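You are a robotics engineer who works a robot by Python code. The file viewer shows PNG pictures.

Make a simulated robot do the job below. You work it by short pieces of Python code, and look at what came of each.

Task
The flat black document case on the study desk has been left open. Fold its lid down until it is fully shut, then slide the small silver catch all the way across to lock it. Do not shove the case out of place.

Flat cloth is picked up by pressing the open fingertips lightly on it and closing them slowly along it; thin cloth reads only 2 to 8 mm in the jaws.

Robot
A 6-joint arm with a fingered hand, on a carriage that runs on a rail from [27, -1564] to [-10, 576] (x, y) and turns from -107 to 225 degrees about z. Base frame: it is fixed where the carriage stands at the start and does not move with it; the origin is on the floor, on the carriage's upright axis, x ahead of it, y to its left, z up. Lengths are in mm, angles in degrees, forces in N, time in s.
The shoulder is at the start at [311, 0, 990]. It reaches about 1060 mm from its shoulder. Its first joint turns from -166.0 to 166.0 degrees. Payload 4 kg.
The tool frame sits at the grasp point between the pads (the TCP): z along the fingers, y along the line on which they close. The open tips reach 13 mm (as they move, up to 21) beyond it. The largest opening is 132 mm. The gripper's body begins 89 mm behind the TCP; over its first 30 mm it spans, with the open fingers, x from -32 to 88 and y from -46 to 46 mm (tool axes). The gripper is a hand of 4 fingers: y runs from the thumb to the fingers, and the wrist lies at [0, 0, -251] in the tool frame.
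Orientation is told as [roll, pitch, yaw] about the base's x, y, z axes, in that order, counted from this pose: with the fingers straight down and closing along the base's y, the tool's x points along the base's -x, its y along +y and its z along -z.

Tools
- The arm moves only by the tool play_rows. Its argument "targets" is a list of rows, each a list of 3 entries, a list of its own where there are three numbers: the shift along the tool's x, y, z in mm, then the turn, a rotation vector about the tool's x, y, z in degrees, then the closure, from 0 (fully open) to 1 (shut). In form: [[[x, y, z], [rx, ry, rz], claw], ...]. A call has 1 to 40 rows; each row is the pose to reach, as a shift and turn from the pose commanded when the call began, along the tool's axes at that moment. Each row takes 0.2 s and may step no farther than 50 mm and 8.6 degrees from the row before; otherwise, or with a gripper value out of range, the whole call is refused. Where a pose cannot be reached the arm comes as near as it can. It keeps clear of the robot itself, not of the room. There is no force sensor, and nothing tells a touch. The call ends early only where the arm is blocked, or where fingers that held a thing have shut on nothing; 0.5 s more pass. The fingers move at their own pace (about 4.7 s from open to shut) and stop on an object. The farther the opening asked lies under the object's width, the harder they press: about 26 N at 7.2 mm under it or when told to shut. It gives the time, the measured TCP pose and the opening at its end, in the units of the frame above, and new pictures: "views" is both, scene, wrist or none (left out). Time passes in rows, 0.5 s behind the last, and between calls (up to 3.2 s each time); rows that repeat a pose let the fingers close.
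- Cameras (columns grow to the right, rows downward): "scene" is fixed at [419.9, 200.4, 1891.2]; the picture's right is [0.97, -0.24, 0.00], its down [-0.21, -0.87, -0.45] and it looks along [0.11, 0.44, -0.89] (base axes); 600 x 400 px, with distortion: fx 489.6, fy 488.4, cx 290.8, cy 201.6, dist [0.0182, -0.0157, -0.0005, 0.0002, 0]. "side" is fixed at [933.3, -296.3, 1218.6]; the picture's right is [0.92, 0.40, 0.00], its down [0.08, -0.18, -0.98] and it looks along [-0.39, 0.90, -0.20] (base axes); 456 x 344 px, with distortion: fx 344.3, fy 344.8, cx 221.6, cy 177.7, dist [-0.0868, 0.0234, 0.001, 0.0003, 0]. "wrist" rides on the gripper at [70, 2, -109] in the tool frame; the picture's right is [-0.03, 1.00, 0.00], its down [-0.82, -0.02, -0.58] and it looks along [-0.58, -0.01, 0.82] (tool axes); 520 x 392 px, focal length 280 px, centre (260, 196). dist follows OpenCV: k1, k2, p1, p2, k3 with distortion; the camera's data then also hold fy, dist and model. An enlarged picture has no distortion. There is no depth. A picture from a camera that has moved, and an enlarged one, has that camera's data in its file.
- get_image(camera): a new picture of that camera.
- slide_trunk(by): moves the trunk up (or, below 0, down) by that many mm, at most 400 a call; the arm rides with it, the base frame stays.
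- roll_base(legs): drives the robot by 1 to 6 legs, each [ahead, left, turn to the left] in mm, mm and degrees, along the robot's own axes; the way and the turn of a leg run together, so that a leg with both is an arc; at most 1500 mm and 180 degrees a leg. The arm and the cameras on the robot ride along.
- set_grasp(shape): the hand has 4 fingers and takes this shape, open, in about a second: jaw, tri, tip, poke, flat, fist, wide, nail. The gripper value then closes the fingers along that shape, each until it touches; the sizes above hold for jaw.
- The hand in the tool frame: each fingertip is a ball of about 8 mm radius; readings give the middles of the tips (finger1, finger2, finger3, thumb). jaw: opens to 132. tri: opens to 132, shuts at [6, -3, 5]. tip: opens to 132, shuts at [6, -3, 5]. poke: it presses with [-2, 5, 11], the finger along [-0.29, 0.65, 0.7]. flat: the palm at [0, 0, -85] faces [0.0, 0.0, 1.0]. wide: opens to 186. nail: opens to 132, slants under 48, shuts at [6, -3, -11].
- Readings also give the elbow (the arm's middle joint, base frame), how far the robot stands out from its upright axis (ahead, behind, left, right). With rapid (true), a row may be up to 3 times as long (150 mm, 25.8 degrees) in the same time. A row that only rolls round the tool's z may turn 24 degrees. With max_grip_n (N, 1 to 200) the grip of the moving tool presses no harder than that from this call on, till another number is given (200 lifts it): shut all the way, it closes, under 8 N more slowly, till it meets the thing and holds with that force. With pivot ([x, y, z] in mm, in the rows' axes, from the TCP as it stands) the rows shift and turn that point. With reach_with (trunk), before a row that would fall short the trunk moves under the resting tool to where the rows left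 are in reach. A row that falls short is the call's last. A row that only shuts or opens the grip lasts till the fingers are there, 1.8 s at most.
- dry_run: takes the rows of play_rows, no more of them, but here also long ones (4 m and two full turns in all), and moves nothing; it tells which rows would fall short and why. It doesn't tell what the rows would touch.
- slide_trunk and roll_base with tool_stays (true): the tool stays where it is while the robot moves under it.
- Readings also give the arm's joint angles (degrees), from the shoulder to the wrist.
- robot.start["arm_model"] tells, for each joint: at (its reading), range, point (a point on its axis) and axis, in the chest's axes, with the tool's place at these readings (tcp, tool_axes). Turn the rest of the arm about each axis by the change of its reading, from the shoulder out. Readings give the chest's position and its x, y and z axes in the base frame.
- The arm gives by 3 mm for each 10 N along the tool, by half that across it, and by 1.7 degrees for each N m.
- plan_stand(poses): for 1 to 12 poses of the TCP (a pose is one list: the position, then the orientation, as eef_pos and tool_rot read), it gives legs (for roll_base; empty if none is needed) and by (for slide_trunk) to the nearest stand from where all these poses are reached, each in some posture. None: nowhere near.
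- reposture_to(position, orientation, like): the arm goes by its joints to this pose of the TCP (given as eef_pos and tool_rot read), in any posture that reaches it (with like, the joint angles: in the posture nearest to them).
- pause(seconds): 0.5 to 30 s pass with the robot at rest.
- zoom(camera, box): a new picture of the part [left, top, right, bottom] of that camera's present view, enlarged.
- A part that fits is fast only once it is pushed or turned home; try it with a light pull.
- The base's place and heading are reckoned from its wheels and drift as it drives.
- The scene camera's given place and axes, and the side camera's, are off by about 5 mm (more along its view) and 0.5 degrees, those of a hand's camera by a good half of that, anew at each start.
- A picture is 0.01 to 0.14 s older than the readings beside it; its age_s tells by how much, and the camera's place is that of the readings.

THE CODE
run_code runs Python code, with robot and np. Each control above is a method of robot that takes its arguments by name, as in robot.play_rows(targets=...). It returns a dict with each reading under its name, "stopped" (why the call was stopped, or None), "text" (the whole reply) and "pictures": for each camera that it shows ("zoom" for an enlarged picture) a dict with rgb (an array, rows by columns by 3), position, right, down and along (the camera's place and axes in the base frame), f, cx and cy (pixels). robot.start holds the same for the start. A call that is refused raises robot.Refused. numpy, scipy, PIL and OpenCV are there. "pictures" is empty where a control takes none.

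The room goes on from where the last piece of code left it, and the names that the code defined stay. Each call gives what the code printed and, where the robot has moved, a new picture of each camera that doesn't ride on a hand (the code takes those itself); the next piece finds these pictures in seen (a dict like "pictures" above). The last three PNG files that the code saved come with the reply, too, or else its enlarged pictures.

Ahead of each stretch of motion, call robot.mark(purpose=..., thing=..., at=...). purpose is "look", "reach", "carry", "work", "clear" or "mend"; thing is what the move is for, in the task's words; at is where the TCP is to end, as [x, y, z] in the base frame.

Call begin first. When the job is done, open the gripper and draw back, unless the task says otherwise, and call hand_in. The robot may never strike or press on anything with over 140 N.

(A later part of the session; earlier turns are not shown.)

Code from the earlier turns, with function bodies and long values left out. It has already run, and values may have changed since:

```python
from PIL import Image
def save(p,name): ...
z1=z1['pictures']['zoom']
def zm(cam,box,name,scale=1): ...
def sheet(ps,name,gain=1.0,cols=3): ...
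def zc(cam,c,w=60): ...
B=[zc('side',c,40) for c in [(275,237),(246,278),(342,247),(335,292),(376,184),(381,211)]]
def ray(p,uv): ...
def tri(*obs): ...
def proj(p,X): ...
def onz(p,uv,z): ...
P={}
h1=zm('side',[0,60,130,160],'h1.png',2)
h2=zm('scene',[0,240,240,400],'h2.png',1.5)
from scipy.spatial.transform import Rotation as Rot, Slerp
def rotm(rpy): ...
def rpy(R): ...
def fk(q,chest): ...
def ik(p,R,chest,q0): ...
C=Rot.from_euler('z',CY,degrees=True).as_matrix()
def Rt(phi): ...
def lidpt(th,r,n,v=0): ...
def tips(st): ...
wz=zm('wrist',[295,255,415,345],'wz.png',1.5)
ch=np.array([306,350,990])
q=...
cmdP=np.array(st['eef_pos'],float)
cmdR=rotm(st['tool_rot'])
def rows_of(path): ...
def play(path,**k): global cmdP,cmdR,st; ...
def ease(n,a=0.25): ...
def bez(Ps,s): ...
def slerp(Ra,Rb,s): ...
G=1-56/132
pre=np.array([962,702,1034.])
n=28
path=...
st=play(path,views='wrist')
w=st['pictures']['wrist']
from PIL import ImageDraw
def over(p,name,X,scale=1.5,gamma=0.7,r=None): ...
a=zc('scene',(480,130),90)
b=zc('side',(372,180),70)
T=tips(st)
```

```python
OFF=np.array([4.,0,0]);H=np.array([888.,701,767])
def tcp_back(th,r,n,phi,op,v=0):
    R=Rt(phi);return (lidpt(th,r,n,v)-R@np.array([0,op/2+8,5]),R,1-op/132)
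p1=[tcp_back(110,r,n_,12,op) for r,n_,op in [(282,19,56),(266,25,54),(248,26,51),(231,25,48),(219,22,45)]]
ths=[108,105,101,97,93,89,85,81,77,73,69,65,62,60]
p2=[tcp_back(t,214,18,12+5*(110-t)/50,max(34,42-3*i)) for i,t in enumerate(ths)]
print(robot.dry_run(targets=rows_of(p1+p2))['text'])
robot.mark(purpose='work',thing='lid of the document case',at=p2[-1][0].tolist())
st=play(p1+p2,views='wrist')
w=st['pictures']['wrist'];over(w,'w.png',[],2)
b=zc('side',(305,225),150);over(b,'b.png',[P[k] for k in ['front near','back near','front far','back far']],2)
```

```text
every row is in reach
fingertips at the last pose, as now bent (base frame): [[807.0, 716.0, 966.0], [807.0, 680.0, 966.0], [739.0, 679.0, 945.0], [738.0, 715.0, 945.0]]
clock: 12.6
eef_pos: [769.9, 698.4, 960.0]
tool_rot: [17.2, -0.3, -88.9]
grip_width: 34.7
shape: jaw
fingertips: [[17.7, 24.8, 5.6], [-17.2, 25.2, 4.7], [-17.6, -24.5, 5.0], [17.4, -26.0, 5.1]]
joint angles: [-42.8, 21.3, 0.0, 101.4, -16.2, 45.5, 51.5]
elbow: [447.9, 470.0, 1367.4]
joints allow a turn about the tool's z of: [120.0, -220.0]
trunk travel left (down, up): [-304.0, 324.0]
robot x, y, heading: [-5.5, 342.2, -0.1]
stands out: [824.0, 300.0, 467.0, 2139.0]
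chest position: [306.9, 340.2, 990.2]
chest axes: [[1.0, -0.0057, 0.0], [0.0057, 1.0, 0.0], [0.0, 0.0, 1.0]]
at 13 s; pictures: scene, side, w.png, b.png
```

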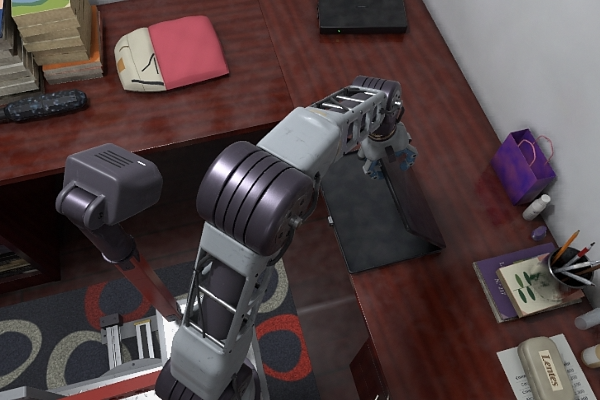

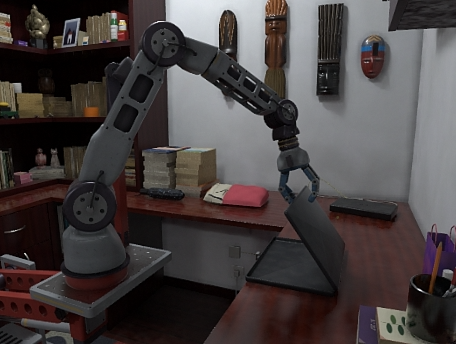

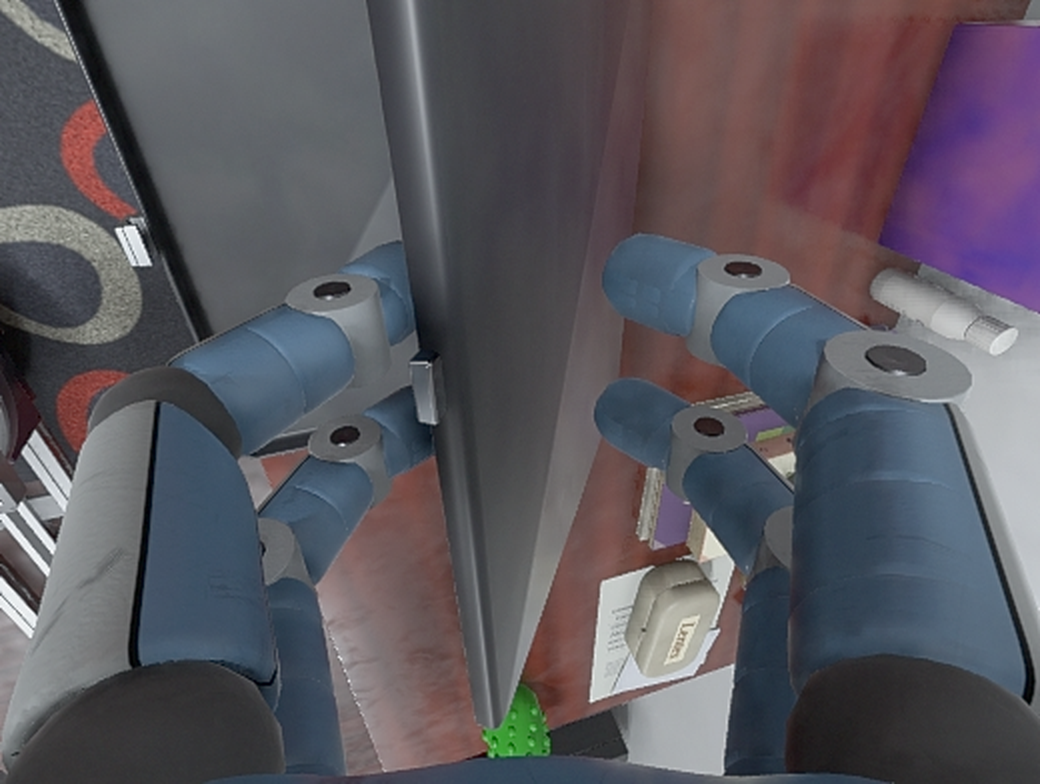

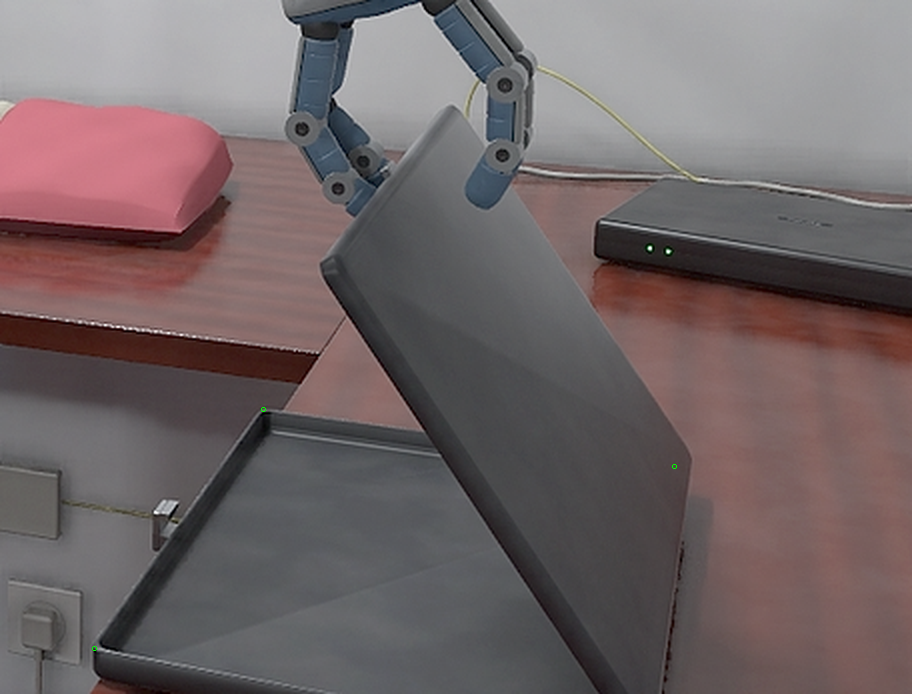

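```python
def tcp_front(ball,phi,op=34):
    R=Rt(phi);return (np.array(ball)-R@np.array([0,-(op/2+8),5]),R,1-op/132)
def sm(x): x=np.clip(x,0,1);return x*x*(3-2*x)
p3=[]
for s in ease(16,0.2):
    a_=52.1+(8-52.1)*s
    u=min(1,s/0.75);v=-65*(1-(1-u)**1.6)
    p3.append(tcp_front(lidpt(a_,229+1*s,0,v),17+13*min(1,s/0.8)))
ch=np.array(st['chest position']);q=st['joint angles']
for p,R,g in p3:
    q,e=ik(p,R,ch,q);print(p,q,round(e,1))
print(ik(*tcp_front([637,632,768],30)[:2],ch,q))
print(robot.dry_run(targets=rows_of(p3+[tcp_front([637,632,768],30),tcp_front([637,665,768],30)]))['text'])
```

```text
[768.1 697.2 958.5] [-42.6  21.    0.  102.3 -16.2  44.8  51.9] 0.0
[763.  692.2 954.7] [-42.8  20.2   0.  104.3 -17.3  43.3  53.1] 0.0
[754.8 684.1 948.1] [-43.   19.1   0.  107.5 -19.2  40.9  55.3] 0.0
[744.8 674.5 939. ] [-43.4  17.8   0.  111.4 -22.2  37.8  58.5] 0.0
[735.4 665.6 929.3] [-43.8  16.8   0.  115.1 -25.6  34.9  62.3] 0.0
[726.6 657.5 919. ] [-44.3  16.1   0.  118.5 -29.7  32.1  66.9] 0.0
[718.4 650.3 908.3] [-44.9  15.7   0.  121.7 -34.7  29.5  72.4] 0.0
[710.8 644.1 897.1] [-45.5  15.6   0.  124.6 -40.6  27.2  79. ] 0.0
[704.  638.9 885.4] [-46.1  15.8   0.  127.3 -47.7  25.2  86.8] 0.0
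[697.8 635.  873.4] [-46.9  16.4   0.  129.7 -55.9  23.7  95.9] 0.0
[692.4 632.7 861. ] [-47.7  17.4   0.  131.7 -64.9  22.9 105.9] 0.0
[687.7 632.5 848.3] [-48.7  18.7   0.  133.2 -73.4  22.7 115.7] 0.0
[684.2 632.4 834.9] [-49.1  20.3   0.  134.  -78.7  22.3 121.7] 0.0
[682.  632.4 824.4] [-49.3  21.6   0.  134.5 -82.9  22.1 126.5] 0.0
[680.9 632.4 818. ] [-49.4  22.5   0.  134.7 -85.4  22.  129.4] 0.0
[680.6 632.4 815.8] [-49.5  22.8   0.  134.8 -86.3  22.  130.4] 0.0
(array([-52.4,  26.3,   0. , 137.7, -98.8,  23.3, 146.8]), np.float64(1.1038153385497094e-11))
every row is in reach
fingertips at the last pose, as now bent (base frame): [[680.0, 683.0, 794.0], [681.0, 647.0, 794.0], [637.0, 646.0, 769.0], [636.0, 682.0, 769.0]]
at 13 s; pictures: scene, side
```

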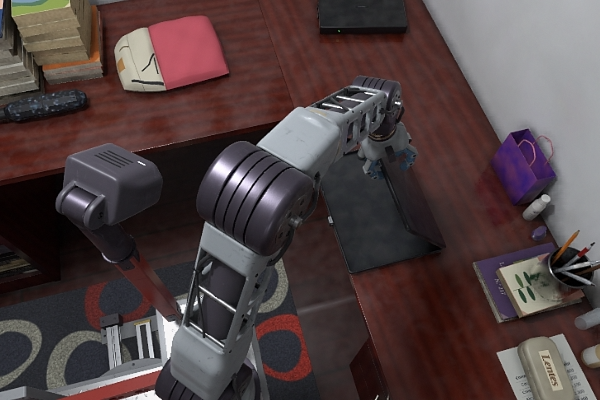

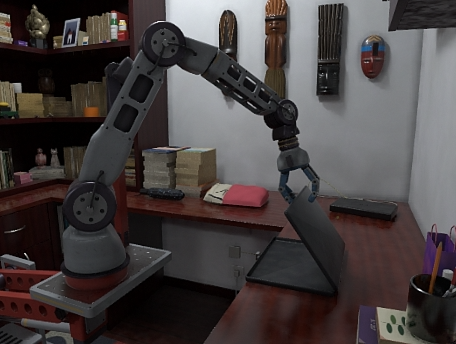

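```python
B1=[zc('side',c,40) for c in [(275,237),(246,278),(335,292)]]
robot.mark(purpose='work',thing='lid of the document case',at=p3[-1][0].tolist())
st=play(p3,views='wrist')
w2=st['pictures']['wrist']
CK=[P[k]+OFF for k in ['catch near out top','catch near in top','catch far in top','catch far out top','catch near out bot','front near']]
T=tips(st);print(T)
over(w2,'w.png',CK+list(T),2,r=[0]*6+[8]*4)
B2=[zc('side',c,40) for c in [(275,237),(246,278),(335,292)]]
sheet([B[0],B[1],B[3]]+B1+B2,'B.png',0.6)
b=zc('side',(262,252),56);over(b,'b.png',T-OFF,2,r=[8]*4)
```

```text
clock: 16.4
eef_pos: [681.4, 631.5, 815.7]
tool_rot: [29.8, -0.2, -89.0]
grip_width: 35.2
shape: jaw
fingertips: [[17.7, 24.8, 5.6], [-17.2, 25.2, 4.7], [-17.6, -24.5, 5.0], [18.2, -25.4, 5.6]]
joint angles: [-49.5, 22.6, 0.0, 134.4, -84.4, 21.9, 128.1]
elbow: [436.1, 490.7, 1366.4]
joints allow a turn about the tool's z of: [40.0, -300.0]
trunk travel left (down, up): [-304.0, 324.0]
robot x, y, heading: [-5.5, 342.2, -0.1]
stands out: [726.0, 300.0, 467.0, 2139.0]
chest position: [306.8, 340.2, 990.2]
chest axes: [[1.0, -0.0057, 0.0], [0.0057, 1.0, 0.0], [0.0, 0.0, 1.0]]
[[705.4 649.6 823.1]
 [705.9 614.8 824.2]
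 [662.9 613.5 799.2]
 [661.8 649.3 798.2]]
at 16 s; pictures: scene, side, w.png, B.png, b.png
```

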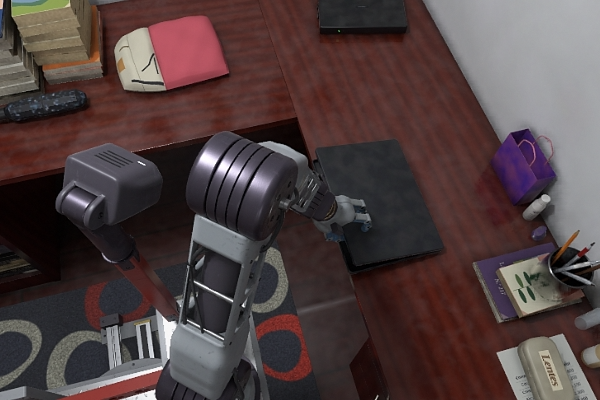

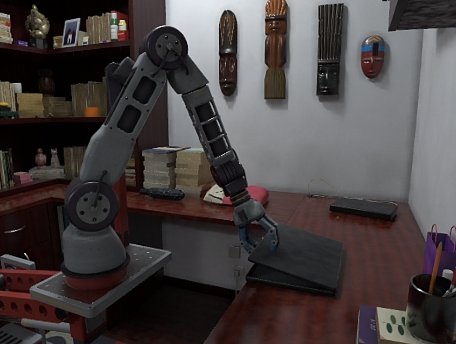

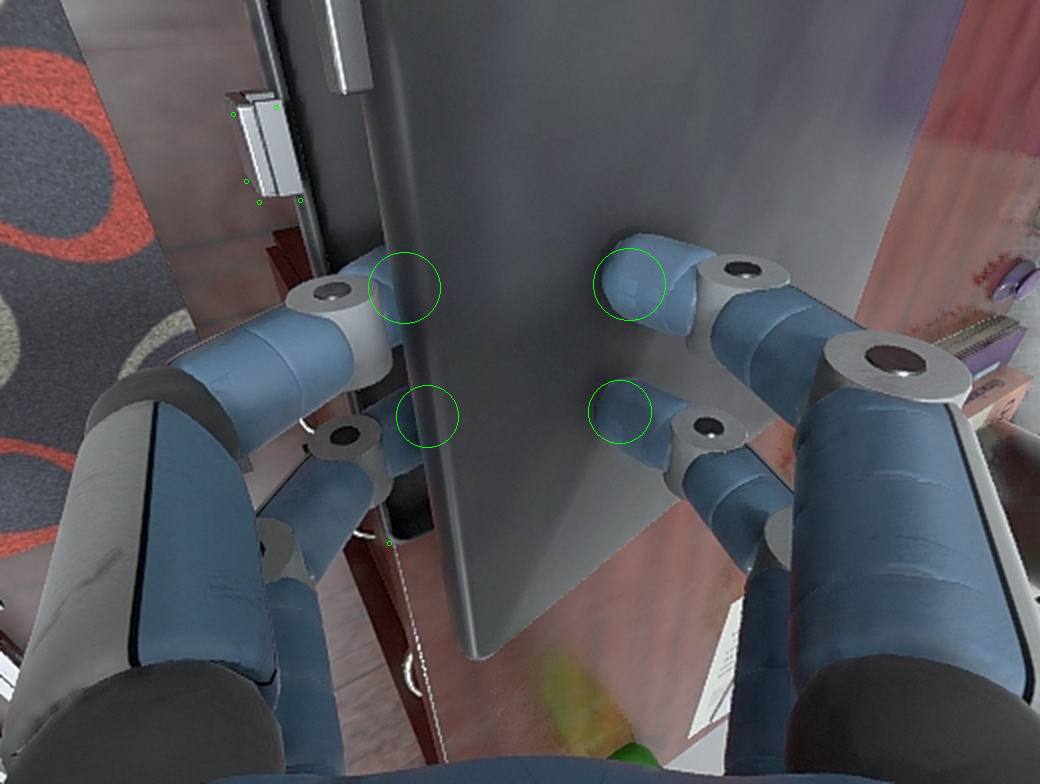

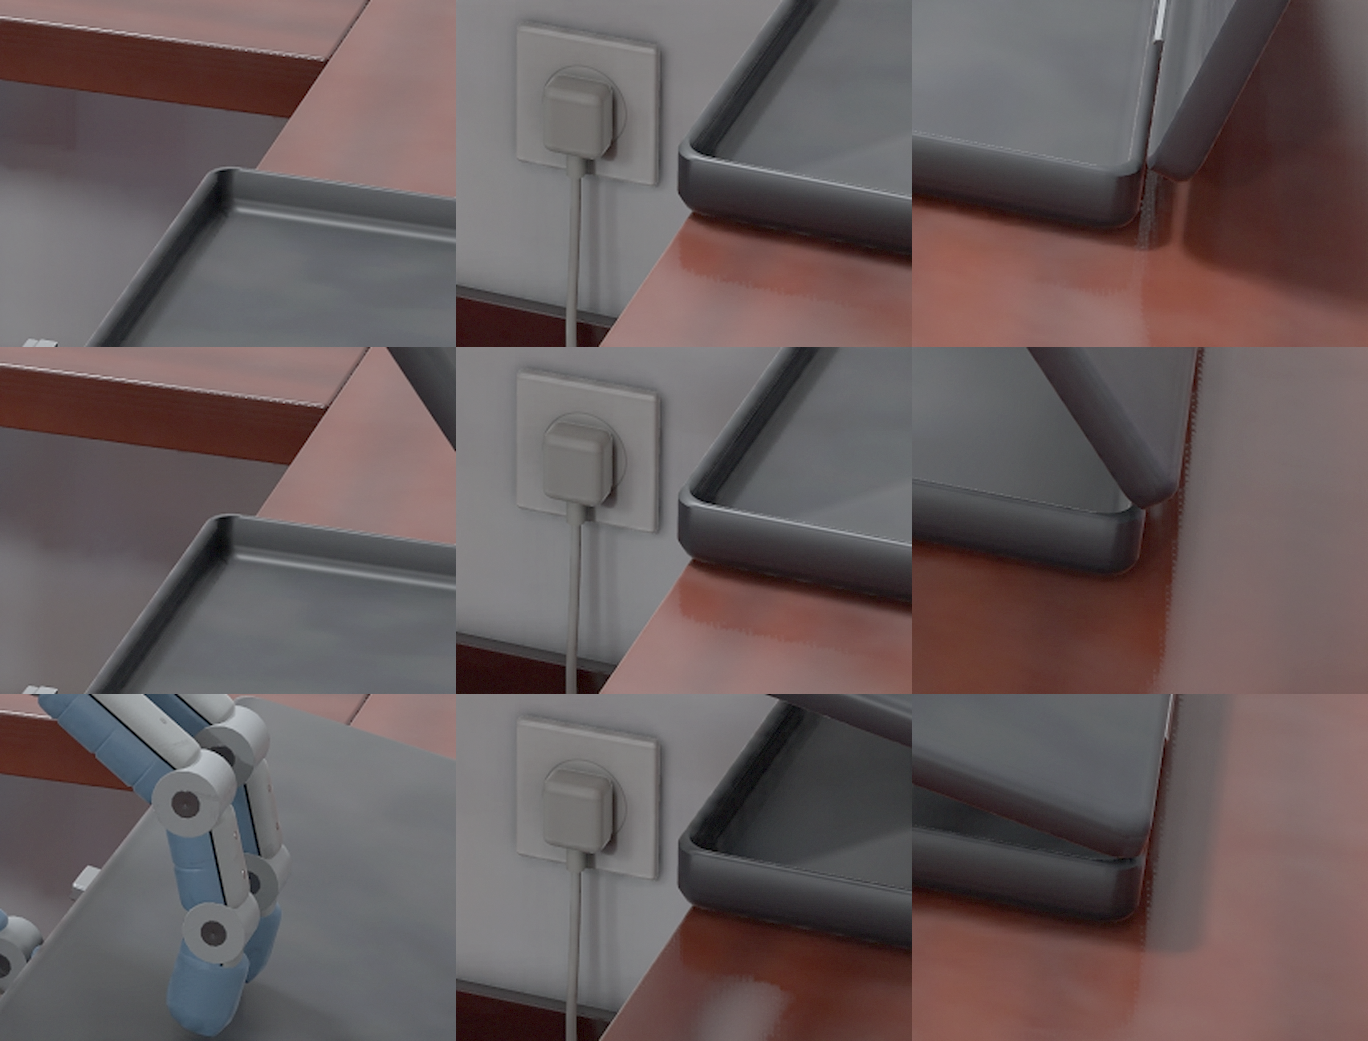

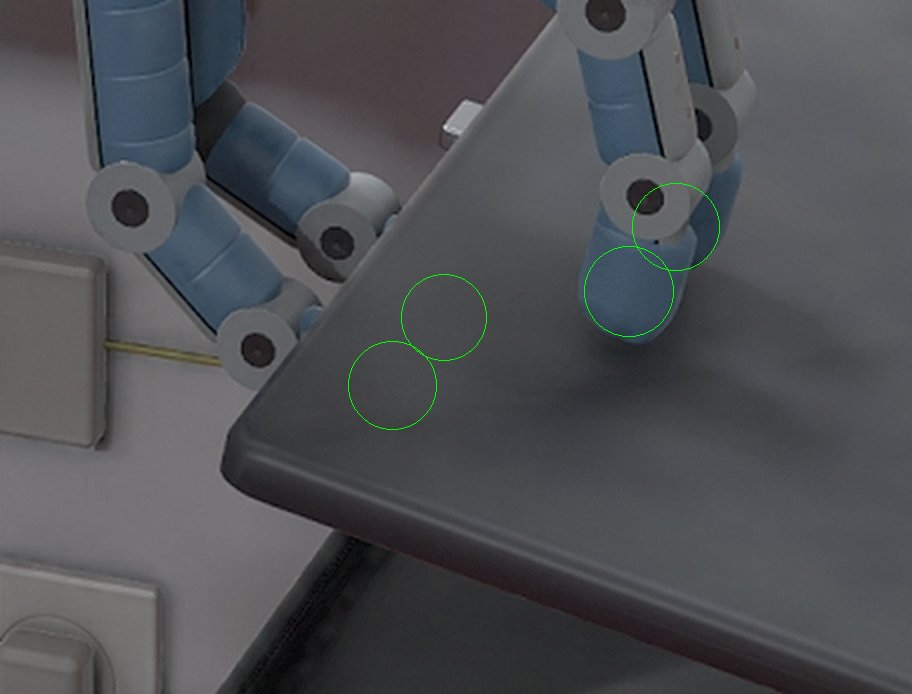

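```python
balls=[(659.5,794.5),(656,788.5),(652,783.5),(648,780),(644.5,777.5),(641.5,775),(639.3,772),(638,769),(638,767)]
p4=[tcp_front([x,632.3,z],30) for x,z in balls]
robot.mark(purpose='work',thing='lid of the document case',at=p4[-1][0].tolist())
st=play(p4,views='wrist')
w3=st['pictures']['wrist']
T=tips(st);print(T)
over(w3,'w.png',CK+list(T),2,r=[0]*6+[8]*4)
wz=robot.zoom(camera='wrist',box=[150,0,330,180])['pictures']['zoom'];over(wz,'wz.png',[],2)
b=zc('side',(256,262),56);over(b,'b.png',T-OFF,2,r=[8]*4)
```

```text
clock: 18.5
eef_pos: [656.4, 632.6, 786.0]
tool_rot: [29.8, -0.2, -89.0]
grip_width: 34.7
shape: jaw
fingertips: [[17.7, 24.8, 5.6], [-17.2, 25.2, 4.7], [-17.7, -25.8, 5.1], [18.2, -25.4, 5.6]]
joint angles: [-52.5, 26.2, 0.0, 137.3, -97.3, 23.0, 145.0]
elbow: [441.6, 517.7, 1350.7]
joints allow a turn about the tool's z of: [20.0, -320.0]
trunk travel left (down, up): [-304.0, 324.0]
robot x, y, heading: [-5.5, 342.2, -0.1]
stands out: [701.0, 300.0, 467.0, 2139.0]
chest position: [306.8, 340.2, 990.2]
chest axes: [[1.0, -0.0057, 0.0], [0.0057, 1.0, 0.0], [0.0, 0.0, 1.0]]
[[680.4 650.7 793.4]
 [680.9 615.9 794.5]
 [636.9 614.5 768.8]
 [636.8 650.4 768.5]]
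at 19 s; pictures: scene, side, w.png, wz.png, b.png
```

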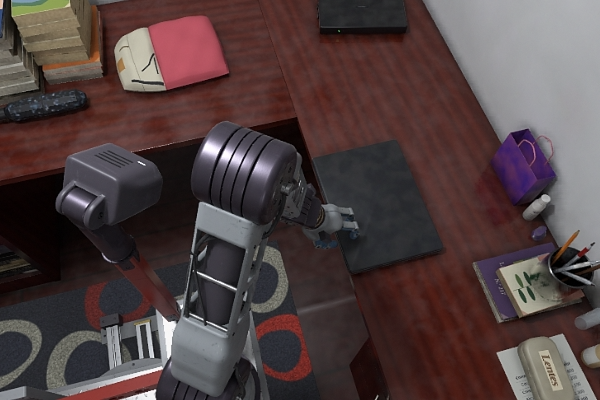

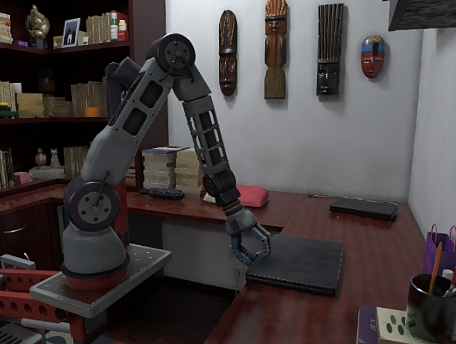

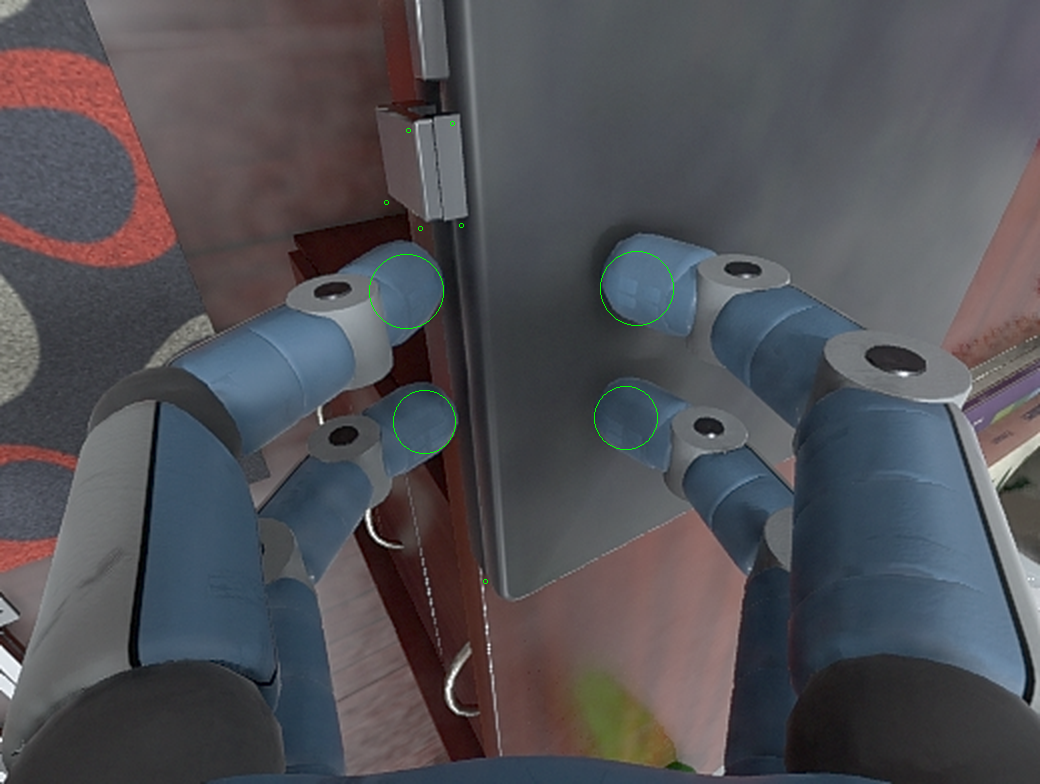

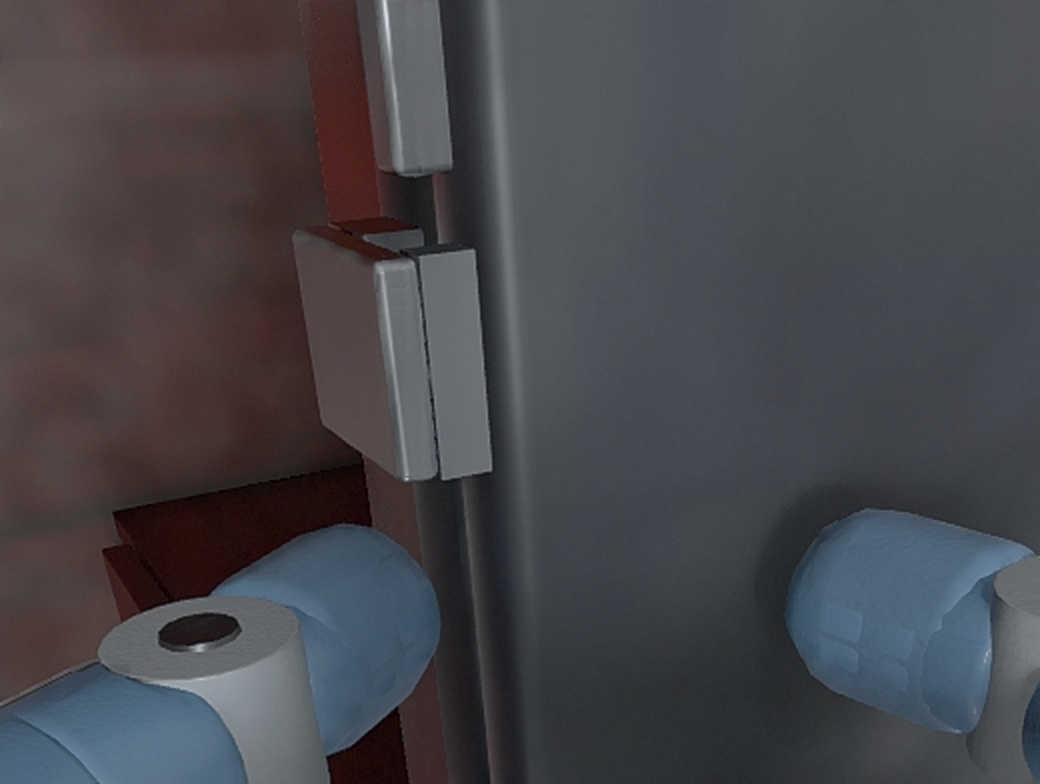

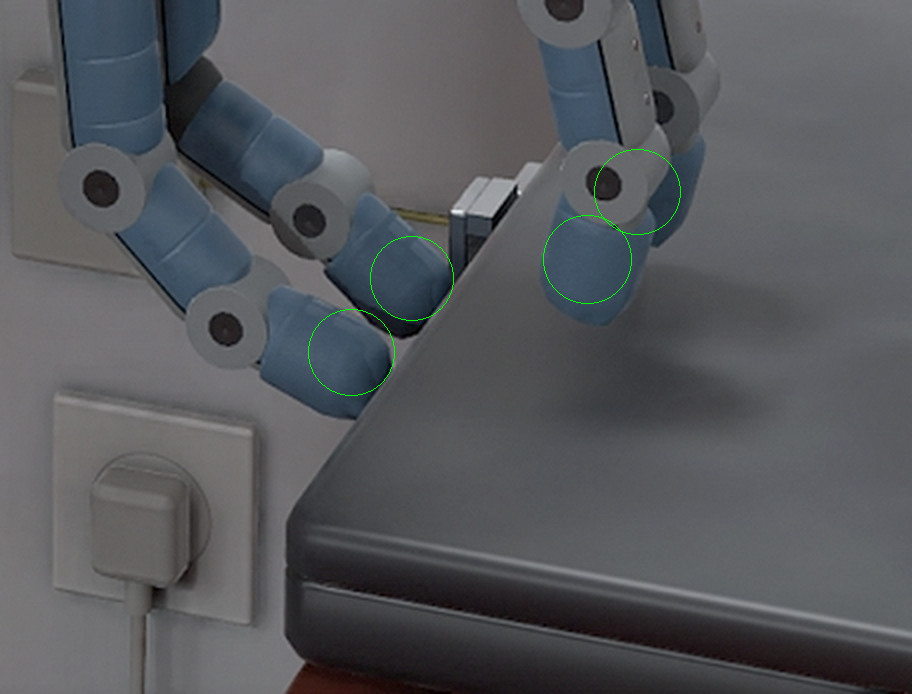

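```python
def shifted(p): q=dict(p);q['position']=np.array(p['position'])+OFF;return q
c1=zc('side',(259,256),20);over(c1,'c1.png',[],2,0.6)
c2=zc('side',(290,284),100);over(c2,'c2.png',[],2.5,0.55)
for nm,uv in [('near in top',(492,471)),('far in top',(475,249)),('near out top',(398,480)),('far out top',(376,263))]:
    print(nm,onz(wz,np.array(uv)/2,776.5))
print('w2/w3 tri', tri((w2,(302/2,193/2)),(wz,(492/2,471/2))),tri((w2,(282/2,99/2)),(wz,(475/2,249/2))))
print('w/w3 tri', tri((w,(152/2,263/2)),(wz,(492/2,471/2))))
print('near in top',tri((shifted(b),(492/2,217/2)),(wz,(492/2,471/2))))
print('far in top',tri((shifted(b),(517/2,180/2)),(wz,(475/2,249/2))))
print('lug near out top',tri((shifted(b),(513/2,190/2)),(wz,(393/2,172/2))),onz(wz,(393/2,172/2),772),onz(wz,(452/2,170/2),772))
print('seam',onz(wz,(436/2,200/2),766),onz(wz,(476/2,650/2),766))
```

```text
near in top [648.7 667.  776.5]
far in top [648.4 685.5 776.5]
near out top [639.6 667.7 776.5]
far out top [639.7 685.2 776.5]
w2/w3 tri (array([647.9, 667.5, 778.3]), array([ 0. ,  0.1, -0. ])) (array([648.4, 685.6, 776.6]), array([-0. , -0.1,  0. ]))
w/w3 tri (array([648. , 667. , 778.4]), array([-0. ,  0.6, -0.2]))
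near in top (array([648.1, 666.8, 776.4]), array([0.6, 0.2, 0.2]))
far in top (array([647.6, 685.3, 776.6]), array([0.7, 0.3, 0.2]))
lug near out top (array([644.1, 691. , 771.3]), array([-0.2, -0.1, -0.1])) [643.6 691.  772. ] [648.8 690.9 772. ]
seam [649.6 688.  766. ] [650.3 644.5 766. ]
at 19 s; pictures: c1.png, c2.png
```

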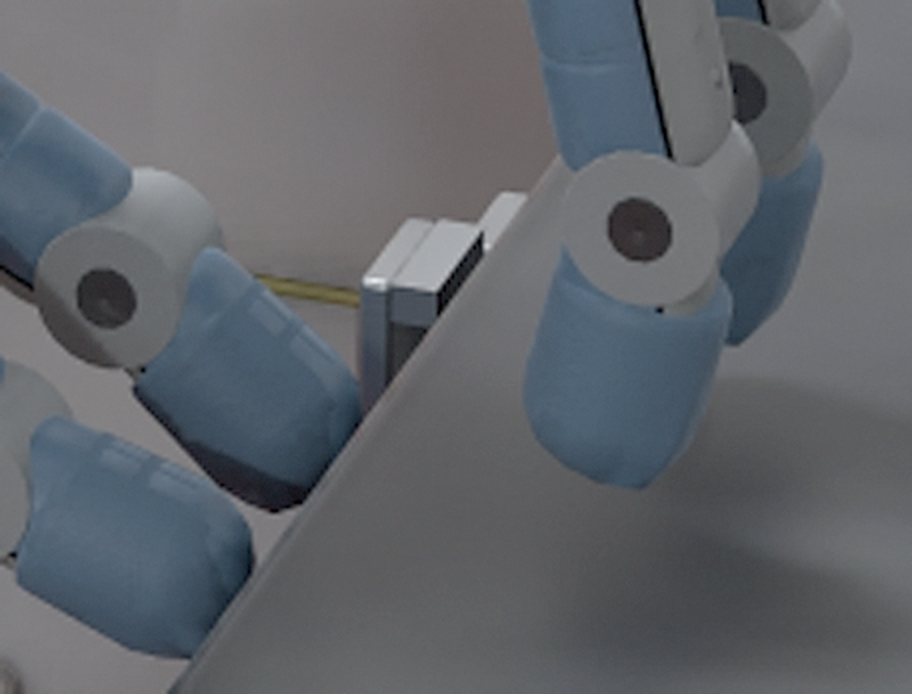

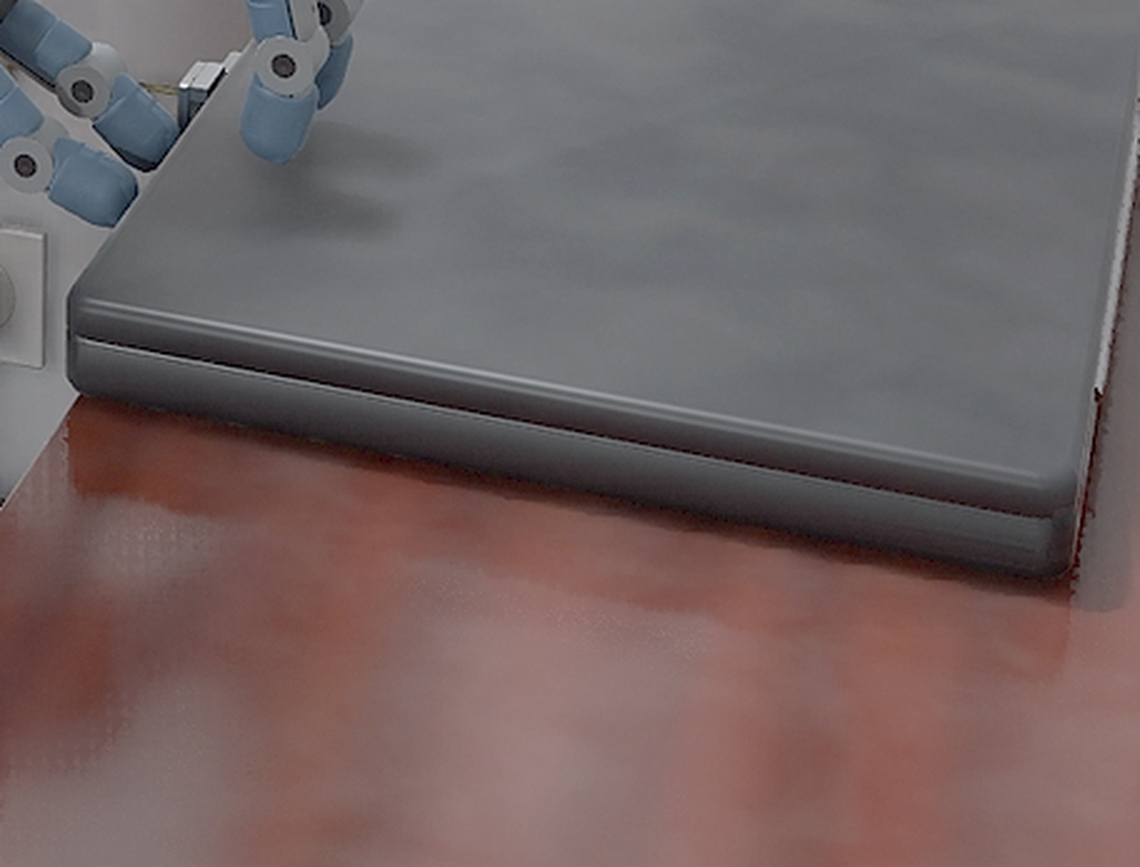

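```python
SC=[(350,272),(441,249),(394,141)]
A0=[zc('scene',c,50) for c in SC]
base=cmdP.copy()
dy=[2.5,5.5,8.5,12,15.5,19,22.5,25.5,28,29.7,30.5]
dx=[1.5,2.5]+[2.5]*9
p5=[(base+C@np.array([a_,b_,-0.5]),Rt(30),1-34/132) for a_,b_ in zip(dx,dy)]
robot.mark(purpose='work',thing='small silver catch',at=p5[-1][0].tolist())
st=play(p5,views='wrist')
T=tips(st);print(T)
wz2=robot.zoom(camera='wrist',box=[150,0,330,180])['pictures']['zoom'];over(wz2,'wz.png',[],2)
b2=zc('side',(256,262),56);over(b2,'b.png',[],2)
A1=[zc('scene',c,50) for c in SC];sheet(A0+A1,'A.png',0.6)
```

```text
clock: 21.0
eef_pos: [658.6, 662.0, 784.7]
tool_rot: [29.8, -0.2, -89.0]
grip_width: 34.2
shape: jaw
fingertips: [[17.7, 24.8, 5.6], [-17.2, 25.2, 4.7], [-17.7, -25.8, 5.1], [18.2, -25.4, 5.6]]
joint angles: [-54.8, 27.9, 0.0, 133.1, -89.2, 23.6, 138.6]
elbow: [440.7, 531.1, 1346.6]
joints allow a turn about the tool's z of: [30.0, -310.0]
trunk travel left (down, up): [-304.0, 324.0]
robot x, y, heading: [-5.5, 342.2, -0.1]
stands out: [704.0, 300.0, 467.0, 2139.0]
chest position: [306.8, 340.2, 990.2]
chest axes: [[1.0, -0.0057, 0.0], [0.0057, 1.0, 0.0], [0.0, 0.0, 1.0]]
[[682.6 680.1 792.1]
 [683.1 645.3 793.2]
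 [639.1 643.9 767.5]
 [639.  679.8 767.2]]
at 21 s; pictures: scene, side, wz.png, b.png, A.png
```

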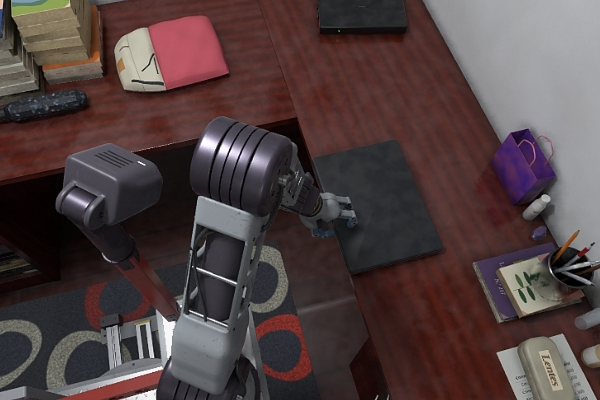

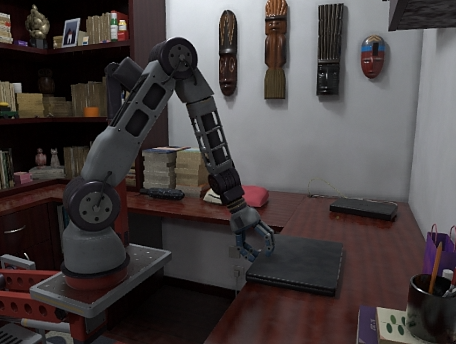

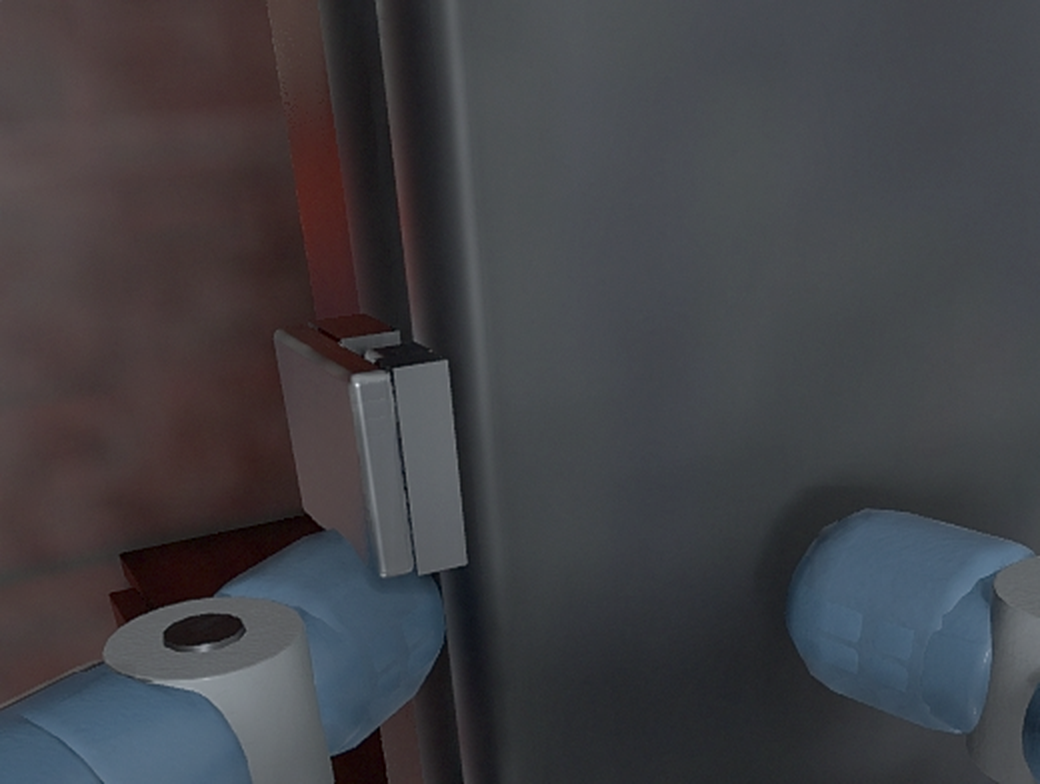

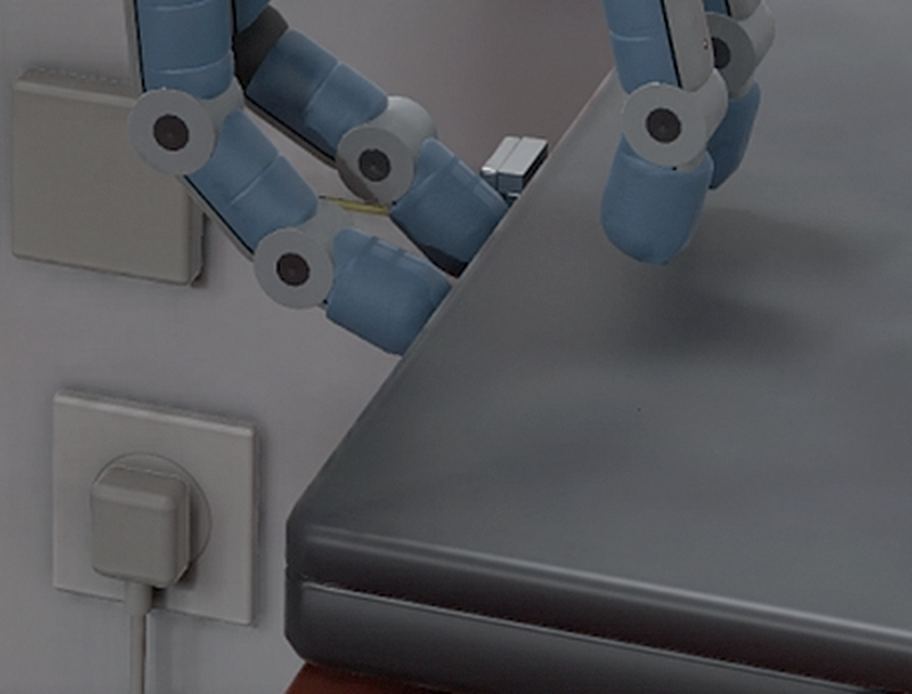

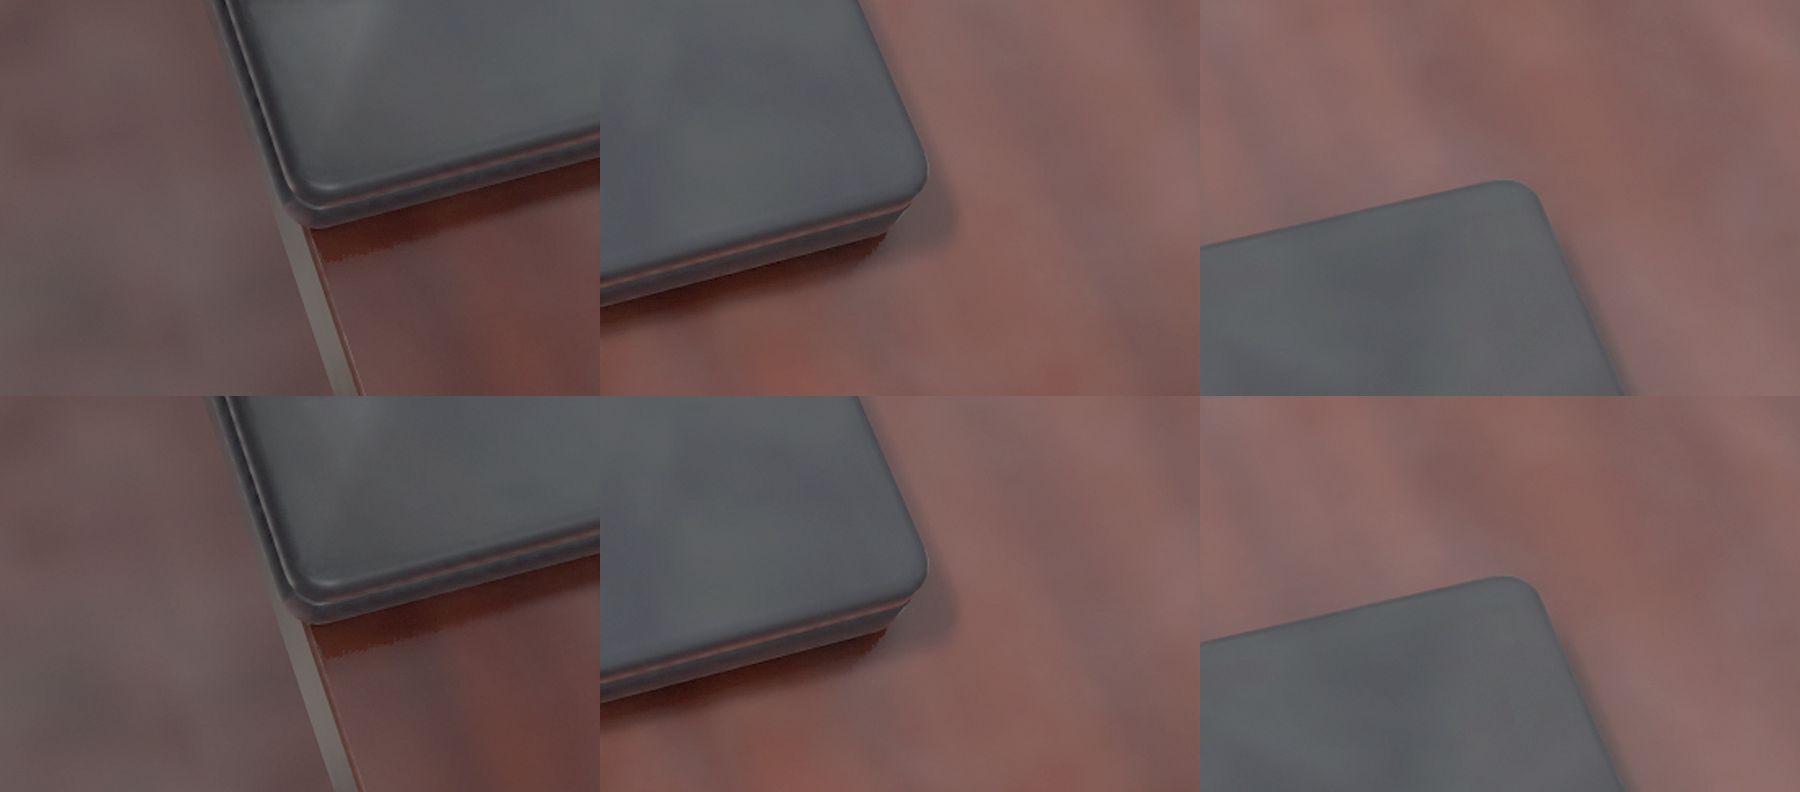

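```python
print('before',onz(wz2,(467/2,565/2),776.5),onz(wz2,(447/2,360/2),776.5))
base=cmdP.copy()
p6=[(base+C@np.array([0,b_,0]),Rt(30),1-34/132) for b_ in (1.2,2.3,3.2)]
robot.mark(purpose='work',thing='small silver catch',at=p6[-1][0].tolist())
st=play(p6)
T=tips(st);print(T)
wz3=robot.zoom(camera='wrist',box=[150,0,330,180])['pictures']['zoom'];over(wz3,'wz.png',[],2)
b3=zc('side',(256,262),56);over(b3,'b.png',[],2)
A2=[zc('scene',c,50) for c in SC];sheet(A0+A2,'A.png',0.6)
```

```text
before [648.8 687.8 776.5] [648.5 706.5 776.5]
clock: 21.8
eef_pos: [660.5, 664.3, 785.4]
tool_rot: [29.8, -0.3, -89.0]
grip_width: 34.6
shape: jaw
fingertips: [[17.7, 24.8, 5.6], [-17.2, 25.2, 4.7], [-17.7, -25.8, 5.1], [18.2, -25.4, 5.6]]
joint angles: [-55.0, 28.1, 0.0, 132.8, -88.6, 23.7, 138.1]
elbow: [440.2, 533.2, 1346.5]
joints allow a turn about the tool's z of: [30.0, -310.0]
trunk travel left (down, up): [-304.0, 324.0]
robot x, y, heading: [-5.5, 342.2, -0.1]
stands out: [704.0, 300.0, 467.0, 2139.0]
chest position: [306.8, 340.1, 990.2]
chest axes: [[1.0, -0.0059, 0.0], [0.0059, 1.0, 0.0001], [0.0, -0.0001, 1.0]]
[[684.5 682.5 792.8]
 [685.  647.6 793.9]
 [641.  646.2 768.2]
 [640.9 682.1 767.8]]
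at 22 s; pictures: scene, side, wz.png, b.png, A.png
```

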